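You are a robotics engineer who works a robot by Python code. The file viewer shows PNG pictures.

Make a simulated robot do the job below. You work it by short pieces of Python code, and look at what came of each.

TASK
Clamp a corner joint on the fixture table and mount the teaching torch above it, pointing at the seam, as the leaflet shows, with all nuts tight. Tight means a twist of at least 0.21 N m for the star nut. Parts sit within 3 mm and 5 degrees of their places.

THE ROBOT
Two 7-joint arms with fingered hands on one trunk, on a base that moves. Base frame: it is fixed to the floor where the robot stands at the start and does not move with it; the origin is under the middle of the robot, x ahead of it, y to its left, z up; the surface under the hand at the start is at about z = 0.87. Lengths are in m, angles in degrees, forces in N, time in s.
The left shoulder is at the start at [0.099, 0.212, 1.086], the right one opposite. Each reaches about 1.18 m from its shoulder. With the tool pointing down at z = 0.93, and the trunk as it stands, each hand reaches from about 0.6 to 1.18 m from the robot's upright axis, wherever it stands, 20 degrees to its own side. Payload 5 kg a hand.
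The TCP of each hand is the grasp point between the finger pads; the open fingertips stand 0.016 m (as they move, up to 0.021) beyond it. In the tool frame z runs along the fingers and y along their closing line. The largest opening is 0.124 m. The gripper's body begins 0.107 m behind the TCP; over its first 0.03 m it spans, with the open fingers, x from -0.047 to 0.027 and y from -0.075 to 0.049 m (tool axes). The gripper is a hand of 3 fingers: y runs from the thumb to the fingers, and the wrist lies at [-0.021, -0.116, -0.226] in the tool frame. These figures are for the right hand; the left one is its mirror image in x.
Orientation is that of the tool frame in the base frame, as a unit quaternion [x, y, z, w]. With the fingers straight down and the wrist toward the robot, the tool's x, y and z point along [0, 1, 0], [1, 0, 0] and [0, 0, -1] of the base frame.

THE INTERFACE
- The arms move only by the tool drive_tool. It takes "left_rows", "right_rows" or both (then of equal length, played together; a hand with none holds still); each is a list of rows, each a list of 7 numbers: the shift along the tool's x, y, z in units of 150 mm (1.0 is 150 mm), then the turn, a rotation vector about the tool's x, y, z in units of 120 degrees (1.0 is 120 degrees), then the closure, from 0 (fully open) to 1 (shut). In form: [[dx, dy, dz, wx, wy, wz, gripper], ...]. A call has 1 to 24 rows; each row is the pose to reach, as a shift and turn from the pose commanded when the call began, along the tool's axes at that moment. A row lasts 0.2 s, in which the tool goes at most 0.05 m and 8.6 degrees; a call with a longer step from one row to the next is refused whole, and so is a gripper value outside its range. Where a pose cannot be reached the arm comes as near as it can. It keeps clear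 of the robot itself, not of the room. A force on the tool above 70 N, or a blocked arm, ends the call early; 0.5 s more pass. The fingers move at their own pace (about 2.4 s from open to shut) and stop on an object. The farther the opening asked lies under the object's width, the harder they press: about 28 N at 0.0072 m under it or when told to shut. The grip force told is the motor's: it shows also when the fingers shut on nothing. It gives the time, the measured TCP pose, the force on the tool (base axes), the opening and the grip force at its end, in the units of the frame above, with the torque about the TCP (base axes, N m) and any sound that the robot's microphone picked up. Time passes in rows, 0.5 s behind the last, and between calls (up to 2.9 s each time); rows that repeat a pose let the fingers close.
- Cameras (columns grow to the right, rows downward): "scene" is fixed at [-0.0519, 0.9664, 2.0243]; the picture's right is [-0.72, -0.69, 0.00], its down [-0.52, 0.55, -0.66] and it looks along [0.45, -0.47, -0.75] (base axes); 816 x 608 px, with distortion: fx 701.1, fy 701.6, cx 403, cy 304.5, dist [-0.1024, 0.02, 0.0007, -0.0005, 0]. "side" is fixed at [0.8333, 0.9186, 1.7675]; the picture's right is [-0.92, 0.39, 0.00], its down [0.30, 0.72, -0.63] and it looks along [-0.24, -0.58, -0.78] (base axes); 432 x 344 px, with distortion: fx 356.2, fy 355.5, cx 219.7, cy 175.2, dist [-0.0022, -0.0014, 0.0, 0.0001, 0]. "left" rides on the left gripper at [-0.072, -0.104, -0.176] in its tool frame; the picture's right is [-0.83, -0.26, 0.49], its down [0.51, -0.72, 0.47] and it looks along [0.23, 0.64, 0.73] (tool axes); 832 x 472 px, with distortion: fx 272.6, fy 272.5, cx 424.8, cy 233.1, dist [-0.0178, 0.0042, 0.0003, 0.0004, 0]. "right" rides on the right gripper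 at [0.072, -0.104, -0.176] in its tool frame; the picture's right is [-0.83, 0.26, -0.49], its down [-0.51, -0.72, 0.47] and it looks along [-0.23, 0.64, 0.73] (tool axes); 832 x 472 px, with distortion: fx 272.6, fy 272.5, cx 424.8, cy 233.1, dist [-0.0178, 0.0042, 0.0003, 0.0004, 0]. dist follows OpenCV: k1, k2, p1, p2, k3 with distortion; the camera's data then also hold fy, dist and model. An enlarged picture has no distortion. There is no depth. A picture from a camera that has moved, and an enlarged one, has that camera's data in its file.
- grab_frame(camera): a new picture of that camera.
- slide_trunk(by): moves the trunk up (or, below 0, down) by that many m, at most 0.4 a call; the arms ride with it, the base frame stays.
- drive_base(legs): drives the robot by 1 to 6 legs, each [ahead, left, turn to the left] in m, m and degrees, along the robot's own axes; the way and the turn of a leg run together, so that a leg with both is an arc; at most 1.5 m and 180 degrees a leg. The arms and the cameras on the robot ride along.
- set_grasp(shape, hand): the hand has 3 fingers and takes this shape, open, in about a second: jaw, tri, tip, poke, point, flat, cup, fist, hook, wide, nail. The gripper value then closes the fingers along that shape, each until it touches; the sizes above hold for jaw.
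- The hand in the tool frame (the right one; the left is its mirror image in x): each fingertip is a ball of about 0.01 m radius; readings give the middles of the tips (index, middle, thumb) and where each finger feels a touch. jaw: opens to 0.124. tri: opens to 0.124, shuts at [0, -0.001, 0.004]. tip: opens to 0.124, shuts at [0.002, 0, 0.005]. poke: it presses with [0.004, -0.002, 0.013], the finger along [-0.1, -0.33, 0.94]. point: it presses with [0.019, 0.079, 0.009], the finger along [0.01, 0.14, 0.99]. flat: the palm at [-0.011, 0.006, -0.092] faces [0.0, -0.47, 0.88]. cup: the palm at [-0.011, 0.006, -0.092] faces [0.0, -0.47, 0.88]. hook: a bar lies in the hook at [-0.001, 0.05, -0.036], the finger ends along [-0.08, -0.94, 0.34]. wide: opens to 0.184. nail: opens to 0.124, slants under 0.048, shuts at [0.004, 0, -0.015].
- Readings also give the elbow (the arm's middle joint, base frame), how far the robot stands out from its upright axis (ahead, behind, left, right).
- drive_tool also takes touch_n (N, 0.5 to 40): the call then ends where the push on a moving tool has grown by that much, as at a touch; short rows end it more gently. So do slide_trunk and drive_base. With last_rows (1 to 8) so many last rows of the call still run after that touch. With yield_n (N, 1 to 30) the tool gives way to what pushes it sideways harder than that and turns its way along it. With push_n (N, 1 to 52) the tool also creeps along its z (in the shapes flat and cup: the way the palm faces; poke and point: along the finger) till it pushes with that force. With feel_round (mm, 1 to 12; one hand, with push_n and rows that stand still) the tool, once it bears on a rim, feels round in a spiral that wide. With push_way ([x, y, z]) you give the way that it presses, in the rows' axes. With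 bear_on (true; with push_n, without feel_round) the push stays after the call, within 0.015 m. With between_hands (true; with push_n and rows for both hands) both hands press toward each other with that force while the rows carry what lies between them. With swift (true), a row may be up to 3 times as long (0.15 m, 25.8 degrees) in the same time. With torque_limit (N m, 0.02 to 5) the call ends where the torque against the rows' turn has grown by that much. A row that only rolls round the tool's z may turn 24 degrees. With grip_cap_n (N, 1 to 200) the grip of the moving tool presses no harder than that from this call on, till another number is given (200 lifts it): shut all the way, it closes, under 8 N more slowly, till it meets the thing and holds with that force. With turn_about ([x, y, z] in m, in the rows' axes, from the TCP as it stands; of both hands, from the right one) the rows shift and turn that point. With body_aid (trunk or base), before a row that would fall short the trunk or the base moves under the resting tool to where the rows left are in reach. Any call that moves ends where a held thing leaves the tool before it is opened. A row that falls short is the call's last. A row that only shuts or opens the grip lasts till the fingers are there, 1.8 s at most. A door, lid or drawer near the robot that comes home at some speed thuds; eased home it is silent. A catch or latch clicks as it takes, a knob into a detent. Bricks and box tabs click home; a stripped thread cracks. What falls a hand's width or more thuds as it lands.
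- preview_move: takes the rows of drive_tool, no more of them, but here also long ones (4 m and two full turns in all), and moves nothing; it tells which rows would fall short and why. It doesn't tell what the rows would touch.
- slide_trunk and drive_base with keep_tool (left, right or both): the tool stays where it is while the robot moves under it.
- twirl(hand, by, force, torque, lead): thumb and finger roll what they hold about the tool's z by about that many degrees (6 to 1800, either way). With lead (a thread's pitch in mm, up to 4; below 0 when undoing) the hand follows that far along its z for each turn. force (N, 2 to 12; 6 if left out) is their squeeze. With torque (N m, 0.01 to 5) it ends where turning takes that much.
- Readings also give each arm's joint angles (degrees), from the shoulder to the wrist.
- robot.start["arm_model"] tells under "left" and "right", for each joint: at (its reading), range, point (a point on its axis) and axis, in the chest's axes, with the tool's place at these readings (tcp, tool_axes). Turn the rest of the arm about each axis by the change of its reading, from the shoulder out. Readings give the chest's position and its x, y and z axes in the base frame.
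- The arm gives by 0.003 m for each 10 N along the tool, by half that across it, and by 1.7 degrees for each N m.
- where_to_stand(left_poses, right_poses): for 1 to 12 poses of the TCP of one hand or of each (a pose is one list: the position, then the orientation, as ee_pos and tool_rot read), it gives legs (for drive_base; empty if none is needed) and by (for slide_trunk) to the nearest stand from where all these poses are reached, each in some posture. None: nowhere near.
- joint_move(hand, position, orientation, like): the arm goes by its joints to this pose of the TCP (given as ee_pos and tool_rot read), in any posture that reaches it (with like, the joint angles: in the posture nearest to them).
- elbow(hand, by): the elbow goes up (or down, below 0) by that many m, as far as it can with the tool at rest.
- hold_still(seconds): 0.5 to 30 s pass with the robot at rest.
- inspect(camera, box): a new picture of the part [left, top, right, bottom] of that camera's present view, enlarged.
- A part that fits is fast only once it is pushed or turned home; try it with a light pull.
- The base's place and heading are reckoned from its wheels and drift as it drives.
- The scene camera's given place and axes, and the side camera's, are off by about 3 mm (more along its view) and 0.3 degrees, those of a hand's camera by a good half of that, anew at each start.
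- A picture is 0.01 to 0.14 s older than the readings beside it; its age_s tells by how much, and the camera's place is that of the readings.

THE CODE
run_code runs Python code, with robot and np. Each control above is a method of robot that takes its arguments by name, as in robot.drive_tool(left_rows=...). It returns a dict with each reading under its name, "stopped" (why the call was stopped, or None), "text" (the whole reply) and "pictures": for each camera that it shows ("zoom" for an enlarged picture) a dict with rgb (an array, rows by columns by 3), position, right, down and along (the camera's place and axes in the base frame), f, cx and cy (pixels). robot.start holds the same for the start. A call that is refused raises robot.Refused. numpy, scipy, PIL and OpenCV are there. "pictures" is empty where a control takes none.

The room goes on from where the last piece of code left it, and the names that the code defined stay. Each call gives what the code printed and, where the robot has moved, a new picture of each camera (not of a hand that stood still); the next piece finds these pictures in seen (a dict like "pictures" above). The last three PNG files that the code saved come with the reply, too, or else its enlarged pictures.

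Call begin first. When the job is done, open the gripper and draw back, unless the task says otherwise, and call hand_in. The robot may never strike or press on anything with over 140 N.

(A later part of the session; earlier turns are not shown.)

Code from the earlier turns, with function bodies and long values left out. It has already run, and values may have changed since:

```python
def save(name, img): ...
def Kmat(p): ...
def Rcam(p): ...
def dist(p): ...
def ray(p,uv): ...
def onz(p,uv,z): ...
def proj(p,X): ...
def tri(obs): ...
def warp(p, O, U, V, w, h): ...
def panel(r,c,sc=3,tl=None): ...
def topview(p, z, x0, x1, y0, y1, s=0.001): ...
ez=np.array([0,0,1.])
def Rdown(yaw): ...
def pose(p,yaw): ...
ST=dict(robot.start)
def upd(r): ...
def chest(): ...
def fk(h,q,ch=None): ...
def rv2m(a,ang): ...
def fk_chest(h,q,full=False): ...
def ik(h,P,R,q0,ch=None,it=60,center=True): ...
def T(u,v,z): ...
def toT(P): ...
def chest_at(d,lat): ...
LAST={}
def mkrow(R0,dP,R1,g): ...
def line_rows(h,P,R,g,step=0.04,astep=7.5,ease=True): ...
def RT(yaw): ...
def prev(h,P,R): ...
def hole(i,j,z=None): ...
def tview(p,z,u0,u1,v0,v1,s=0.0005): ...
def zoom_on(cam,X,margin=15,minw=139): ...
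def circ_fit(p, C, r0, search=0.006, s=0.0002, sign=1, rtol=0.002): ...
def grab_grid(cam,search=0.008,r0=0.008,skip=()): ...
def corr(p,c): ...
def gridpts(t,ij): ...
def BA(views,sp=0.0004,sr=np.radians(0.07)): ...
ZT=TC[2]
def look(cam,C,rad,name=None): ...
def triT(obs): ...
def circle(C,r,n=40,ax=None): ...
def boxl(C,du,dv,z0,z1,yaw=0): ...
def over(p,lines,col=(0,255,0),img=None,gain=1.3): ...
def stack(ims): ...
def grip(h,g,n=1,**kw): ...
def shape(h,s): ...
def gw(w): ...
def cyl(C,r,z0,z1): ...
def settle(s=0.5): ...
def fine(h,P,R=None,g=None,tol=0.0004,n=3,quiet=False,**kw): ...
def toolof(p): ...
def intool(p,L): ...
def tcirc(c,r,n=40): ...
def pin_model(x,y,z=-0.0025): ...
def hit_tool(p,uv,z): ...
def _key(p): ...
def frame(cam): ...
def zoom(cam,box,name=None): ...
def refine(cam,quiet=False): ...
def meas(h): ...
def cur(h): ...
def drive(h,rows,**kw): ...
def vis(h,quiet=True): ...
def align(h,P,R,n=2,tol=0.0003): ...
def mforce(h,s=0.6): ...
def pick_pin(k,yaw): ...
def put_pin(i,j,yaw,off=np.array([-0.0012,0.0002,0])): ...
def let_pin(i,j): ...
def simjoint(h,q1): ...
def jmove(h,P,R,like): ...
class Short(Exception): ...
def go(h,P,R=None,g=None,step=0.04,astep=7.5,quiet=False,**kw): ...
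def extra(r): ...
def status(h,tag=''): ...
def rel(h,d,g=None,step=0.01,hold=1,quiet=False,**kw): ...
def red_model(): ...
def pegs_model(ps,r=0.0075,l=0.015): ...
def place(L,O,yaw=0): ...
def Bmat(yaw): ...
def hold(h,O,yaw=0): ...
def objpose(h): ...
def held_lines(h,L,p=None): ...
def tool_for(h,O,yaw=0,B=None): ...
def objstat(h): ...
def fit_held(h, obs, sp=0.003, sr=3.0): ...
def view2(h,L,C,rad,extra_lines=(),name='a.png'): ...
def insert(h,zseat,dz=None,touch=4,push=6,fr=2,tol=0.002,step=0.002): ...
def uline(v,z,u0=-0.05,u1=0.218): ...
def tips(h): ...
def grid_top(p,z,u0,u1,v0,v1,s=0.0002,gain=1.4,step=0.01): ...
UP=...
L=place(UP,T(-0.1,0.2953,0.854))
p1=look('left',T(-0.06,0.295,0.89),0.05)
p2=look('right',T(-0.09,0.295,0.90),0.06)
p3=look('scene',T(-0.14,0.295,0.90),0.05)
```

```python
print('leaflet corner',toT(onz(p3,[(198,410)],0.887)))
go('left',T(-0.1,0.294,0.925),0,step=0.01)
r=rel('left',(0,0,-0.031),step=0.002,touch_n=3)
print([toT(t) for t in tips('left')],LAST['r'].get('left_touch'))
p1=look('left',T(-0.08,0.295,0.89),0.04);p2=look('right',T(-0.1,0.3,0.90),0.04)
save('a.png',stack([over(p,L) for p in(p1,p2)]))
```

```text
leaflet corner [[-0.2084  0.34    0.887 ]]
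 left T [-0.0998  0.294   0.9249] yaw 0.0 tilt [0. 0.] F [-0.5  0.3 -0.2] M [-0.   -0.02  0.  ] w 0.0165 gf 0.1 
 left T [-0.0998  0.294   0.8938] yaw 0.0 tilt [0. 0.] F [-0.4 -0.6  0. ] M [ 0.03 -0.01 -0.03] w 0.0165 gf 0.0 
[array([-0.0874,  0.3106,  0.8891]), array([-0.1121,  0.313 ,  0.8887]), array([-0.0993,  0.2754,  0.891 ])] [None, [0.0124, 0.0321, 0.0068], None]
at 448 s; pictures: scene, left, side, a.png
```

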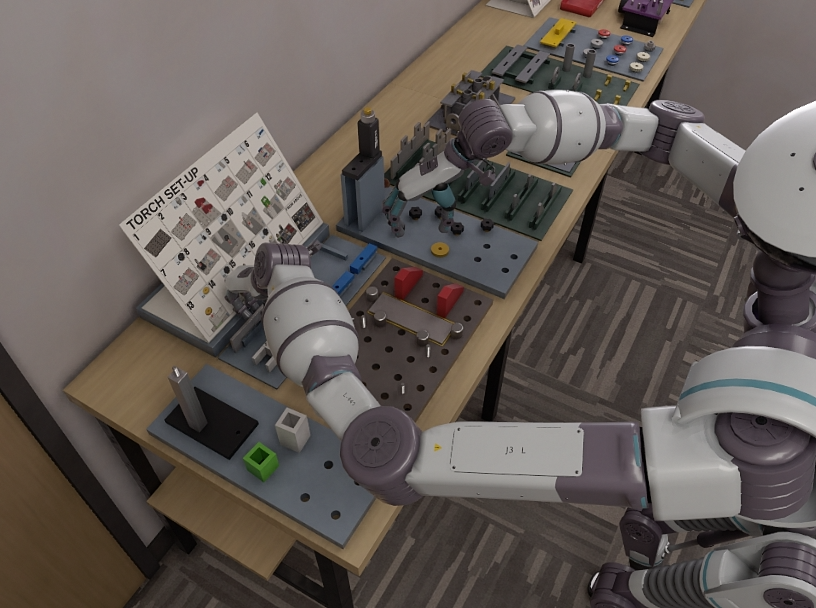

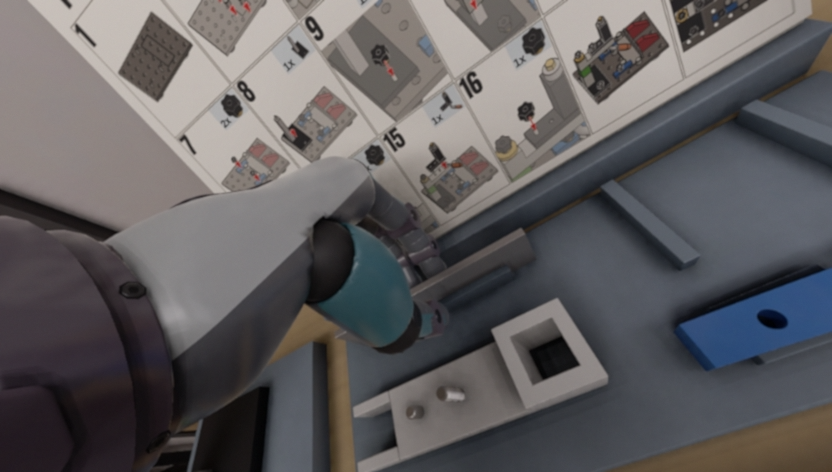

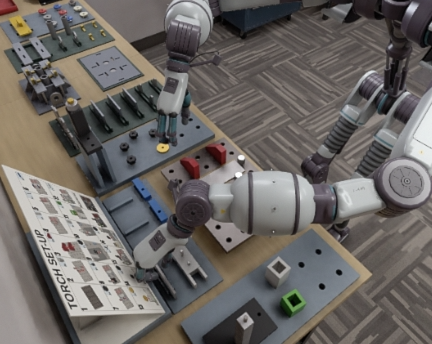

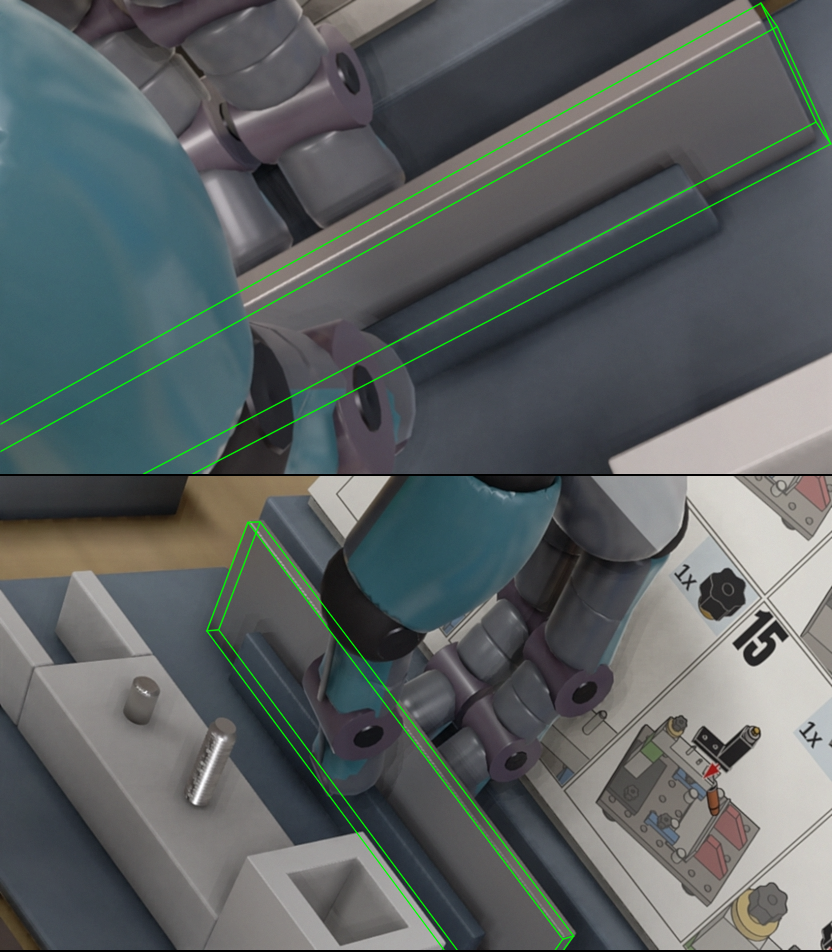

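```python
rel('left',(-0.0005,0.0012,0.001),quiet=True)
hold('left',T(-0.1,0.2953,0.854))
grip('left',1.0,3,grip_cap_n=22);status('left');print(ST['left_fingertips'],LAST['r'].get('left_touch'))
rel('left',(0,0,0.025),step=0.003);print(LAST['r'].get('left_touch'))
rel('left',(0,0,0.03),step=0.006);print(LAST['r'].get('left_touch'))
p1,p2=view2('left',UP,objpose('left')[0]+ez*0.02,0.07)
```

```text
left T [-0.1003  0.2952  0.8948] yaw 0.0 tilt [0. 0.] F [0.8 0.6 0.1] M [-0.01  0.    0.  ] w 0.0031 gf 22.1 
[[-0.0122, 0.0103, 0.004], [0.012, 0.0101, 0.0042], [0.0, -0.0098, 0.0029]] [[-0.012, 0.0032, 0.0041], [0.0117, 0.003, 0.0033], [0.0002, -0.0026, 0.0026]]
 left T [-0.1004  0.2952  0.9196] yaw 0.0 tilt [0. 0.] F [-0.2  0.7 -4. ] M [-0.01  0.    0.03] w 0.0030 gf 21.8 
[[-0.0128, 0.0026, 0.0041], [0.0126, 0.0035, 0.0038], [0.0006, -0.0026, 0.0026]]
 left T [-0.1004  0.2952  0.9495] yaw 0.0 tilt [0. 0.] F [ 0.2 -0.5 -4.2] M [ 0.   -0.03 -0.03] w 0.0030 gf 21.7 
[[-0.012, 0.0031, 0.0036], [0.0127, 0.0022, 0.0039], [0.0004, -0.003, 0.0026]]
refine: no holes
at 454 s; pictures: scene, left, side, a.png
```

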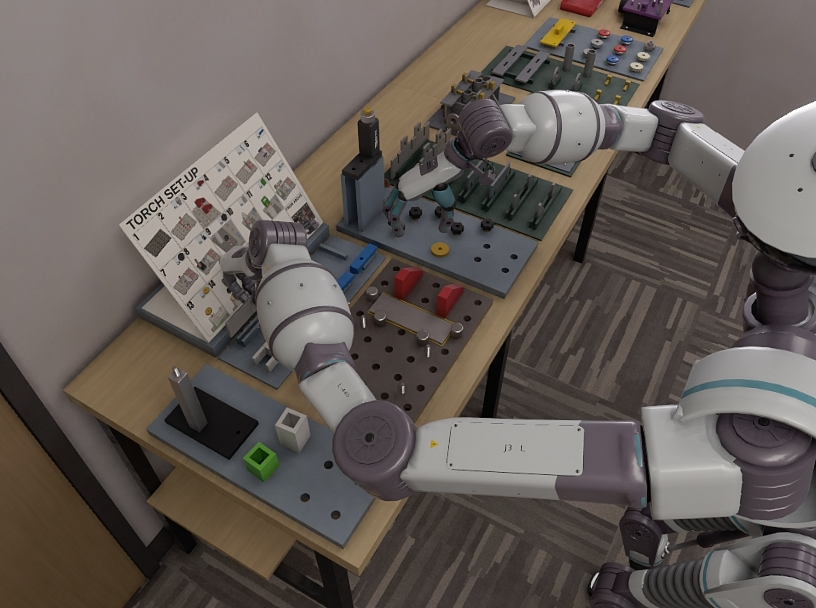

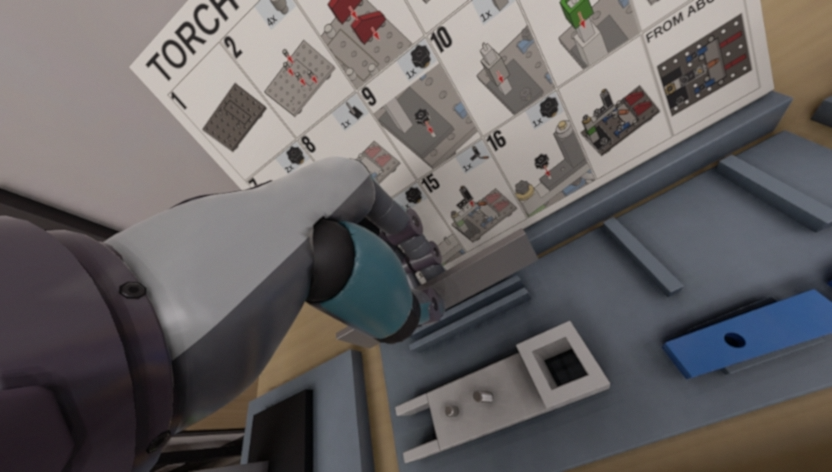

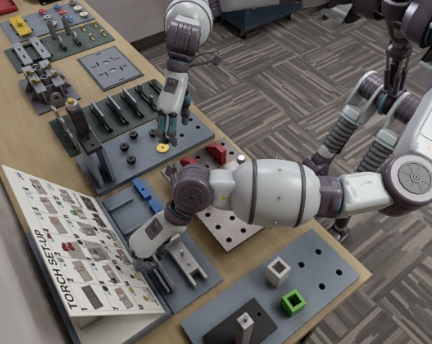

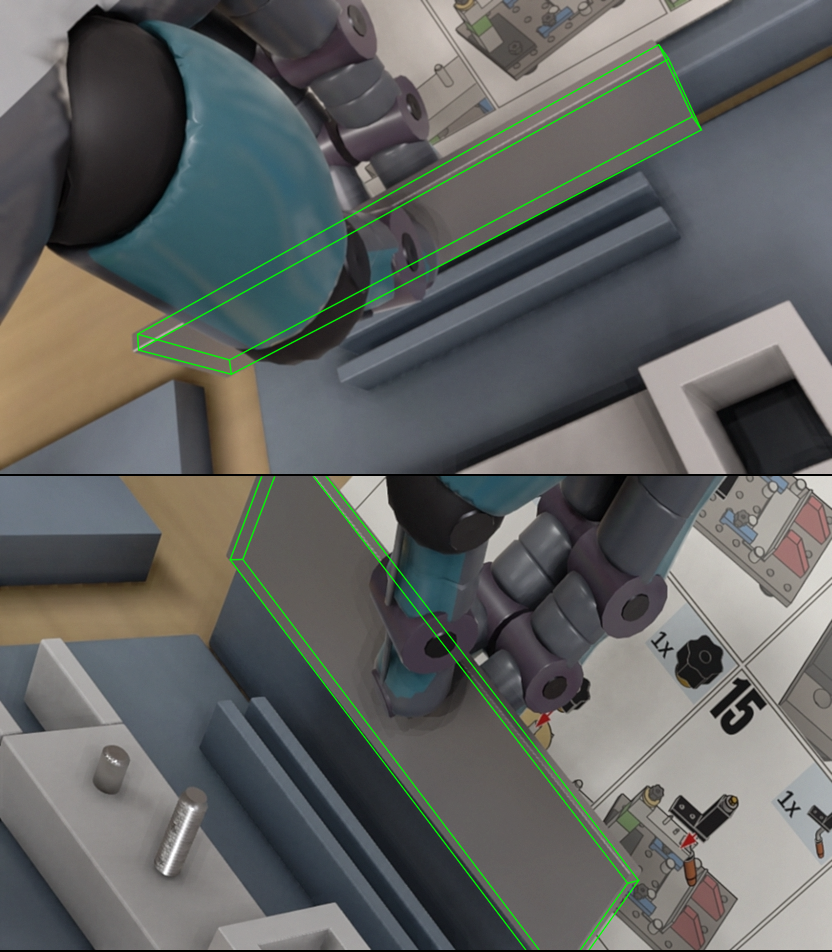

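```python
go('right',T(0.19,-0.13,1.02),10)
rel('left',(0,-0.03,0.08),step=0.015,quiet=True)
go('left',T(-0.03,0.12,1.03),-40,step=0.02,astep=5)
P,R=tool_for('left',T(0.06,0,0.985),-90);go('left',P,R,step=0.02,astep=5)
print(ST['left_joint angles'],toT(ST['left_elbow']))
P,R=tool_for('left',T(0.066,0,0.945),-90);go('left',P,R,step=0.01,touch_n=3);align('left',P,R);objstat('left')
TGT=place(UP,T(0.0722,0,ZT),-90)
p1,p2=view2('left',UP,T(0.066,0,0.96),0.08)
```

```text
right T [ 0.1902 -0.13    1.0202] yaw 10.0 tilt [-0.  -0.1] F [0.2 0.5 0.2] M [ 0.02 -0.   -0.02] w 0.0689 gf 0.1 
 left T [-0.0309  0.1197  1.0307] yaw -39.9 tilt [ 0. -0.] F [-0.2 -0.4 -4.8] M [0.02 0.   0.  ] w 0.0025 gf 22.7 
 left T [0.0596 0.0003 1.0257] yaw -90.1 tilt [ 0.  -0.1] F [-0.   1.1 -3. ] M [ 0.02 -0.03  0.02] w 0.0015 gf 22.7 
[93.4, 29.6, -68.1, 96.7, 92.0, -70.7, -29.1] [-0.4219 -0.2088  1.1566]
 left T [0.066  0.0004 0.9857] yaw -90.0 tilt [ 0. -0.] F [-0.9 -0.1 -3.4] M [-0.   -0.01  0.02] w 0.0015 gf 22.2 
aligned left T [0.0655 0.0009 0.9862] yaw -89.8 tilt [ 0.  -0.2] F [ 0.3  1.1 -3.5] M [-0.04 -0.   -0.02] w 0.0015 gf 21.5 
  obj [0.0656 0.0004 0.9454] yaw -89.76 up leans (u,v) [-0.02  0.15]
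at 466 s; pictures: scene, right, left, side, a.png
```

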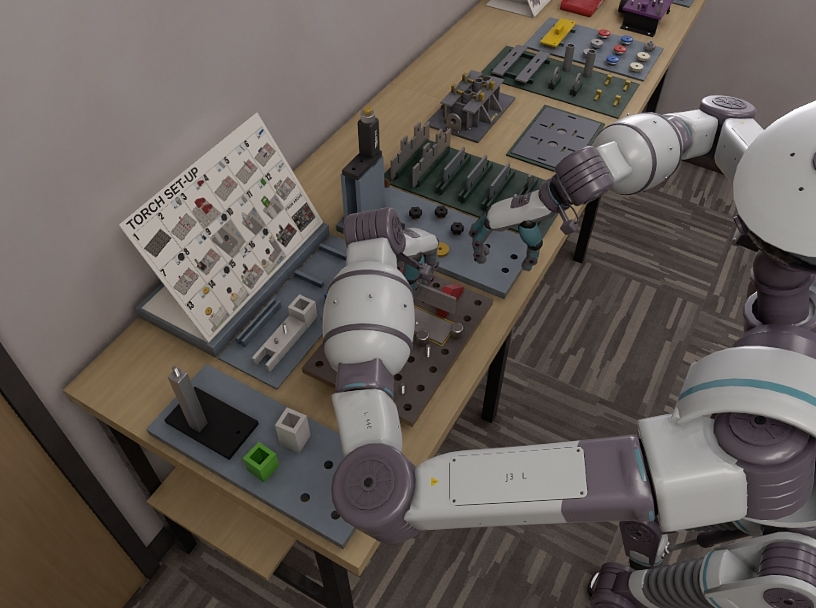

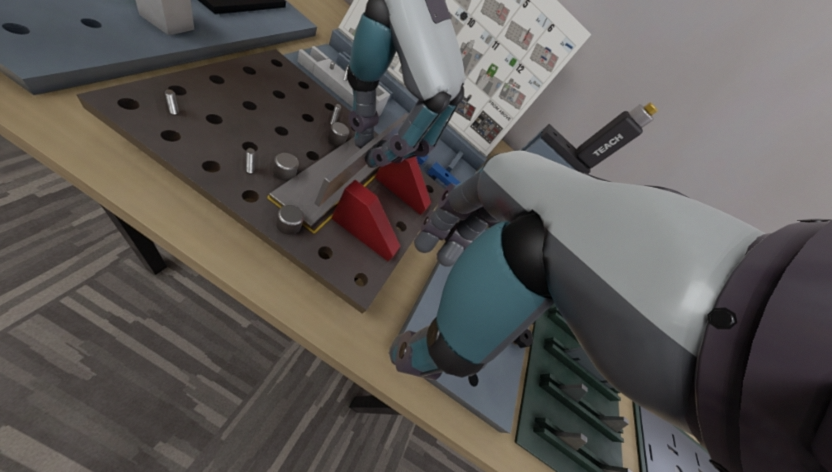

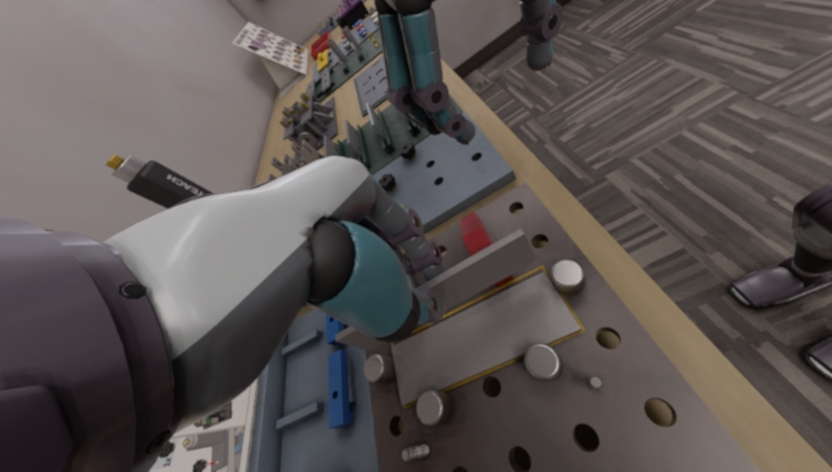

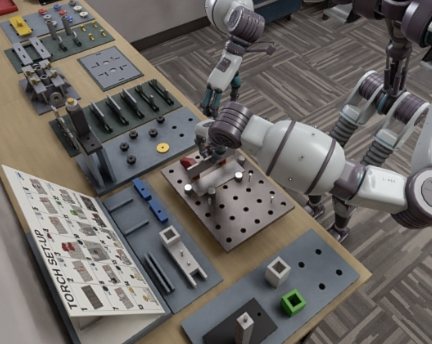

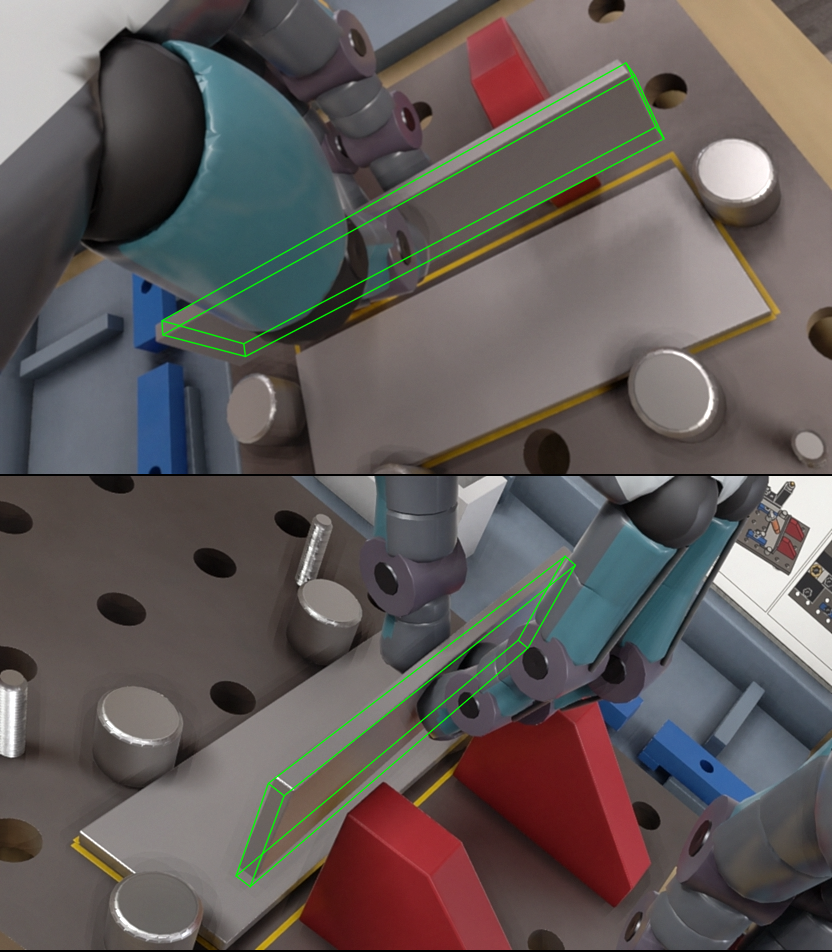

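```python
fit_held('left',[(p1,(0.087,0.0025,0.044),(619,59)),(p1,(0.087,-0.0025,0.044),(626,69)),(p1,(-0.087,-0.0025,0.044),(157,340)),(p1,(-0.087,0.0025,0.044),(156,325)),
 (p2,(0.087,-0.0025,0.044),(277,301)),(p2,(0.087,0.0025,0.044),(292,313)),(p2,(0.087,-0.0025,0),(237,398)),(p2,(0.087,0.0025,0),(252,409)),(p2,(-0.087,-0.0025,0.044),(563,71))],sr=2)
objstat('left')
P,R=tool_for('left',T(0.072,0,0.945),-90);go('left',P,R,step=0.002,touch_n=3)
P,R=tool_for('left',T(0.072,0,0.914),-90);go('left',P,R,step=0.004,touch_n=3);align('left',P,R);objstat('left')
vis('right')
qa=look('right',T(0.072,-0.075,0.93),0.04);qb=look('left',T(0.072,-0.06,0.925),0.04);qc=look('left',T(0.072,0.075,0.93),0.04)
save('a.png',stack([over(p,held_lines('left',UP,p)) for p in(qa,qb,qc)]))
```

```text
fit shift mm [ 0.6 -1.1 -2. ] deg [ 0.9 -0.2 -1. ] res mm [ 0.1 -0.6  0.7  0.2  0.1  0.   0.2  0.3 -0.5  0.5 -0.2  0.6  0.9 -0.9  0.6 -1.   0.1  0.4]
  obj [0.0645 0.001  0.9474] yaw -88.72 up leans (u,v) [0.86 0.34]
 left T [ 0.0724 -0.0004  0.9837] yaw -91.0 tilt [0.9 0.2] F [-0.2  0.1 -2.9] M [-0.02  0.01  0.02] w 0.0015 gf 21.7 
 left T [ 0.0724 -0.0003  0.9526] yaw -91.1 tilt [0.9 0.2] F [-0.6  0.1 -3.2] M [-0.01 -0.04  0.03] w 0.0018 gf 22.2 
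aligned left T [ 0.0724 -0.0006  0.9525] yaw -91.1 tilt [0.9 0.2] F [-0.6  0.1 -3.2] M [-0.01 -0.04  0.03] w 0.0018 gf 22.2 
  obj [ 0.072  -0.0002  0.9138] yaw -90.04 up leans (u,v) [-0.04 -0.05]
at 469 s; pictures: scene, left, side, a.png
```

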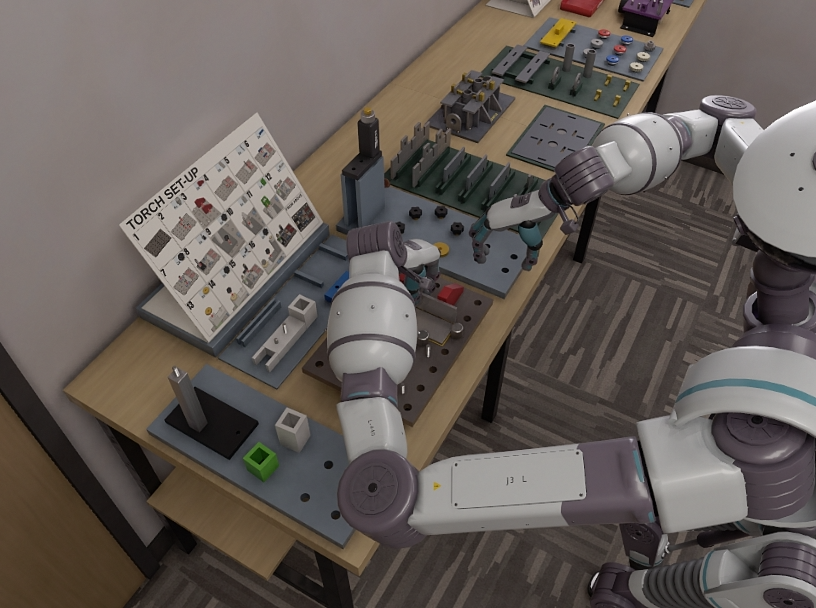

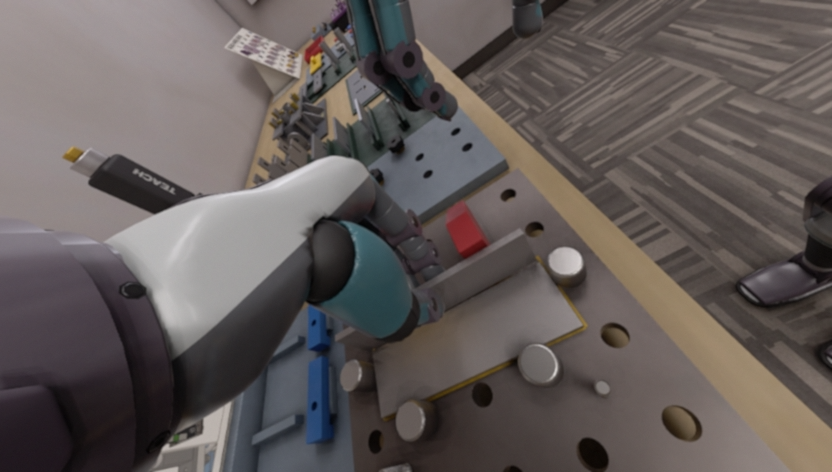

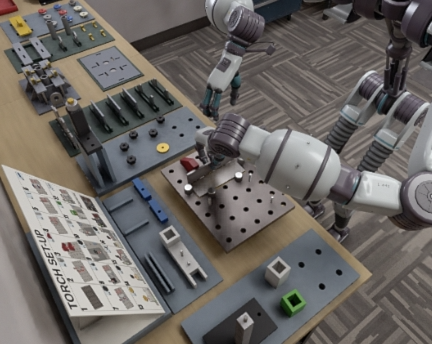

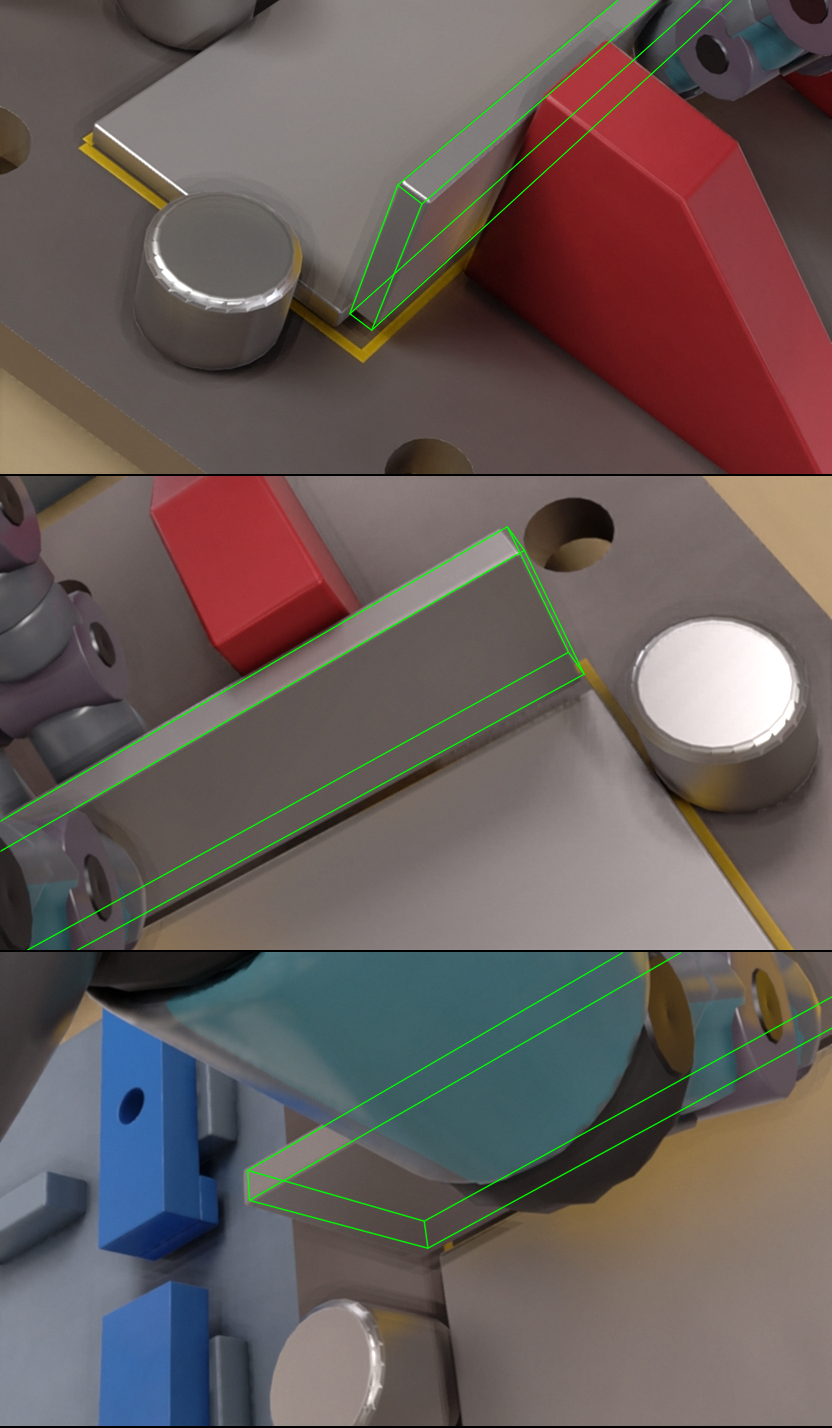

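```python
r=rel('left',(0.0002,-0.0002,-0.012),step=0.001,touch_n=4);vis('left');objstat('left')
print(mforce('left'))
qa=look('right',T(0.072,-0.075,0.925),0.04);qb=look('left',T(0.072,-0.06,0.92),0.04);qc=look('left',T(0.072,0.075,0.925),0.04)
save('a.png',stack([over(p,TGT) for p in(qa,qb,qc)]))
```

```text
left T [ 0.0723 -0.0009  0.944 ] yaw -91.2 tilt [0.7 0.4] F [-0.5 -0.6 -2.7] M [ 0.03 -0.02  0.01] w 0.0023 gf 21.2 STOP: stopped in row 13 (left hand): the force on the tool changed by as much as was asked; the comma
  obj [ 0.0727 -0.001   0.905 ] yaw -90.05 up leans (u,v) [ 0.05 -0.04]
[-0.5736 -0.2813 -2.32  ]
at 473 s; pictures: scene, left, side, a.png
```

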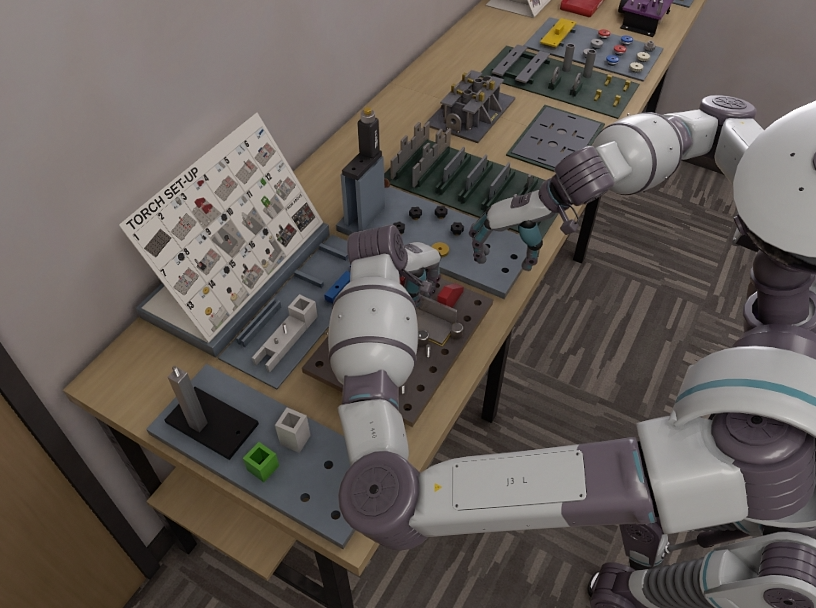

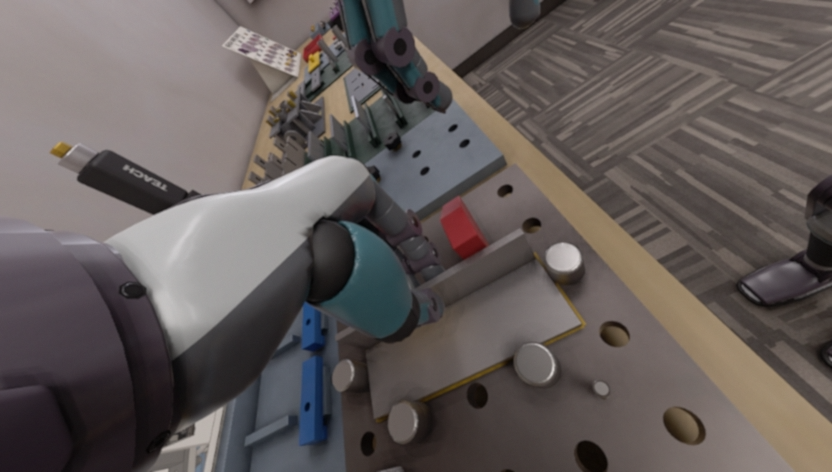

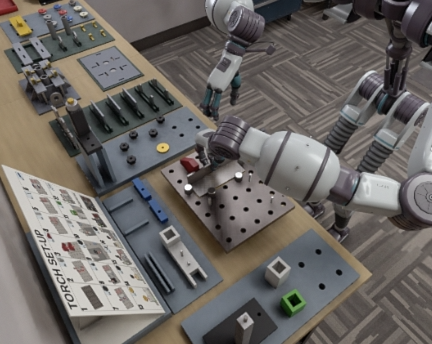

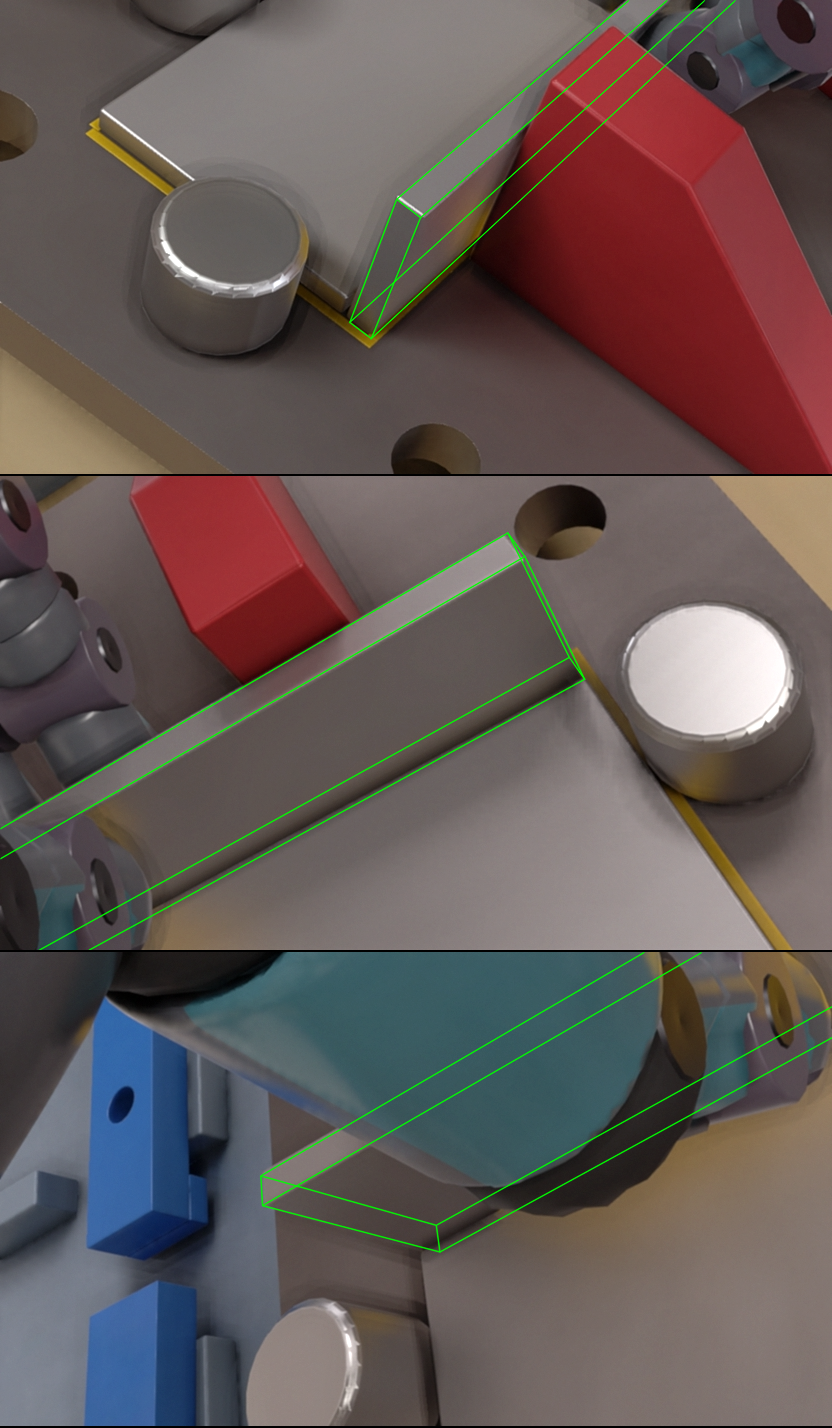

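```python
rel('left',(0,0,-0.0008),quiet=True);print(mforce('left'))
grip('left',gw(0.022),4);status('left')
rel('left',(0,0,0.03),step=0.005,quiet=True);rel('left',(0,0,0.06),step=0.02,quiet=True)
go('left',T(-0.14,0.08,1.04),-35)
go('right',T(0.17,0.1,1.04),10)
vis('left');vis('right')
p1=look('left',T(0.07,0,0.93),0.08);p2=look('right',T(0.07,0.03,0.93),0.08)
save('a.png',stack([over(p,TGT) for p in(p1,p2)]))
pl=look('left',T(0.12,0.2,0.87),0.065,'b.png');pr=look('right',T(0.11,0.2,0.87),0.06,'c.png')
```

```text
[-0.4689 -0.3997 -0.26  ]
 left T [ 0.0731 -0.0014  0.9429] yaw -91.1 tilt [0.8 0.2] F [-0.9  0.1 -0.2] M [-0.04 -0.03 -0.03] w 0.0235 gf 0.0 
 left T [-0.1407  0.0805  1.0398] yaw -35.1 tilt [ 0.1 -0. ] F [ 0.3 -0.3  0.1] M [-0.03  0.01 -0.01] w 0.0235 gf 0.0 
 right T [0.1703 0.0994 1.0398] yaw 10.0 tilt [-0.  -0.1] F [-0.3  0.1  0. ] M [0.02 0.03 0.  ] w 0.0691 gf 0.0
at 483 s; pictures: scene, right, left, side, a.png, b.png, c.png
```

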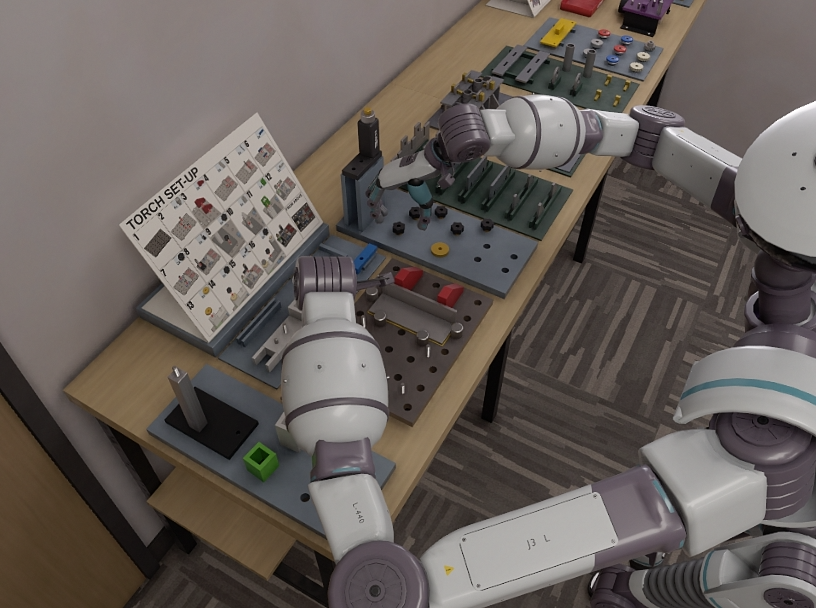

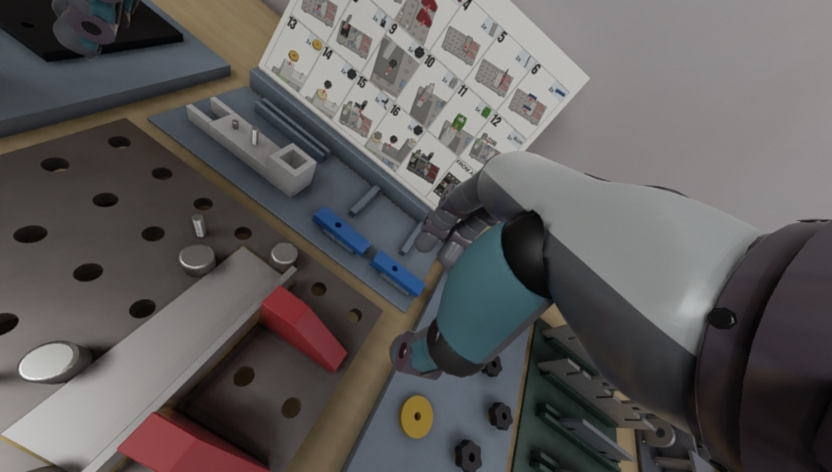

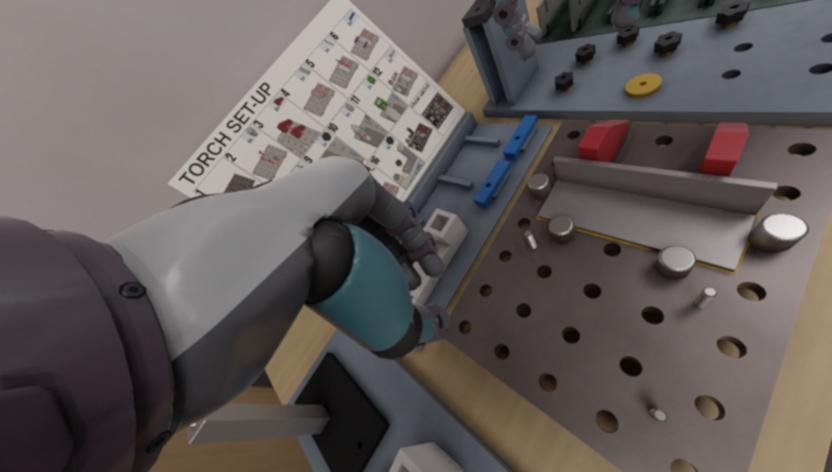

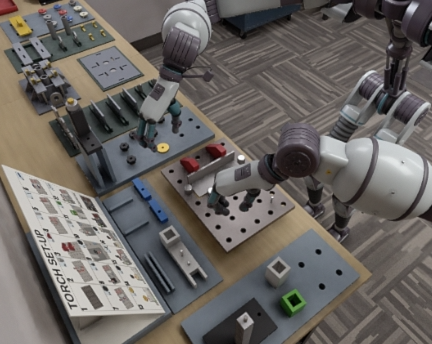

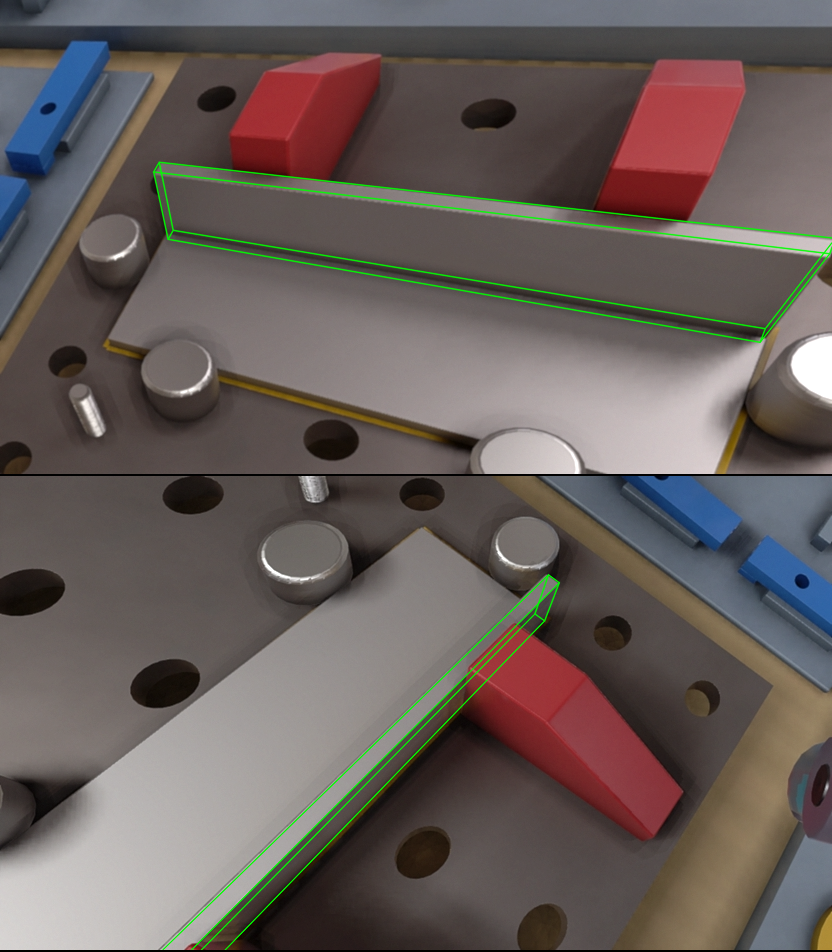

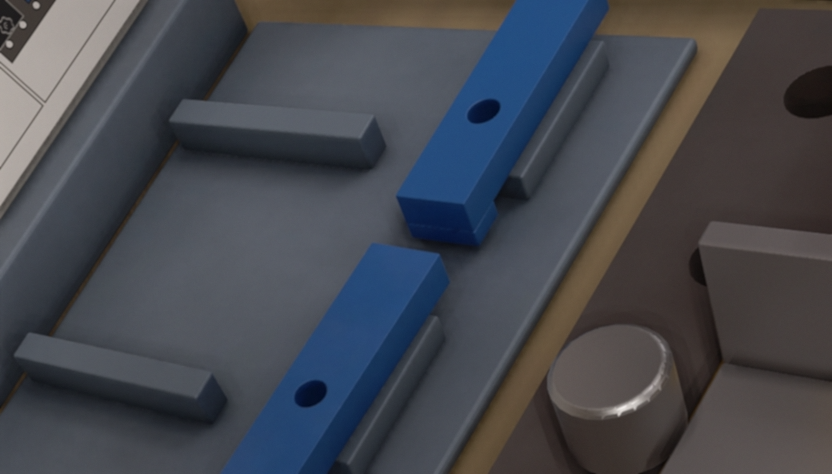

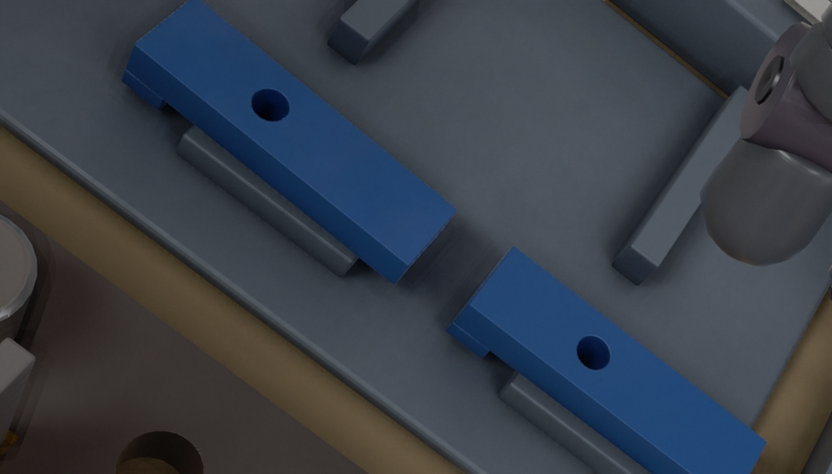

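```python
for n,a,b in[('c1 hole',(310,393),(270,104)),('c1 R far',(373,244),(456,212)),('c1 R near',(440,254),(407,266)),('c1 R near bot',(449,285),(396,283)),('c2 hole',(484,111),(593,352)),('c2 L far',(397,199),(513,247)),('c2 L near',(465,206),(465,306)),('c2 L near mid',(473,233),(453,323)),('c2 L near bot',(479,248),(447,331))]:
    print(n,*triT([(pl,a),(pr,b)]))
go('right',T(0.17,-0.02,1.04),30);go('left',T(-0.17,0.0,1.04),-10)
vis('left');vis('right')
STUDS=[(-0.025,0.075),(-0.025,-0.075),(-0.125,-0.075)]
ims=[];SP=[]
for u,v in STUDS:
    row=[]
    for c in('left','right'):
        p=look(c,T(u,v,0.925),0.03);SP.append(p)
        row.append(over(p,cyl(T(u,v,0),0.004,ZT,ZT+0.035))[:,216:616])
    ims.append(np.vstack(row))
save('a.png',np.hstack(ims))
```

```text
c1 hole [0.0601 0.1997 0.8772] [0.3 0.3]
c1 R far [0.1126 0.2092 0.8758] [0.2 0.2]
c1 R near [0.1117 0.1871 0.8768] [0.2 0.2]
c1 R near bot [0.1121 0.1889 0.8631] [0.7 0.7]
c2 hole [0.1623 0.1999 0.8769] [0.4 0.4]
c2 L far [0.1297 0.2114 0.8752] [0.6 0.6]
c2 L near [0.1291 0.1886 0.8763] [0.1 0.1]
c2 L near mid [0.1297 0.1897 0.8642] [0.2 0.2]
c2 L near bot [0.13   0.1902 0.8576] [0.6 0.6]
 right T [ 0.1694 -0.0189  1.0393] yaw 29.9 tilt [0.1 0.1] F [ 0.2 -0.3 -0.5] M [-0.04  0.02  0.01] w 0.0691 gf 0.2 
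 left T [-0.1702  0.0001  1.0396] yaw -10.0 tilt [0.1 0.1] F [-0.1 -0.5  0.3] M [0.01 0.04 0.02] w 0.0235 gf 0.0
at 486 s; pictures: scene, right, left, side, a.png
```

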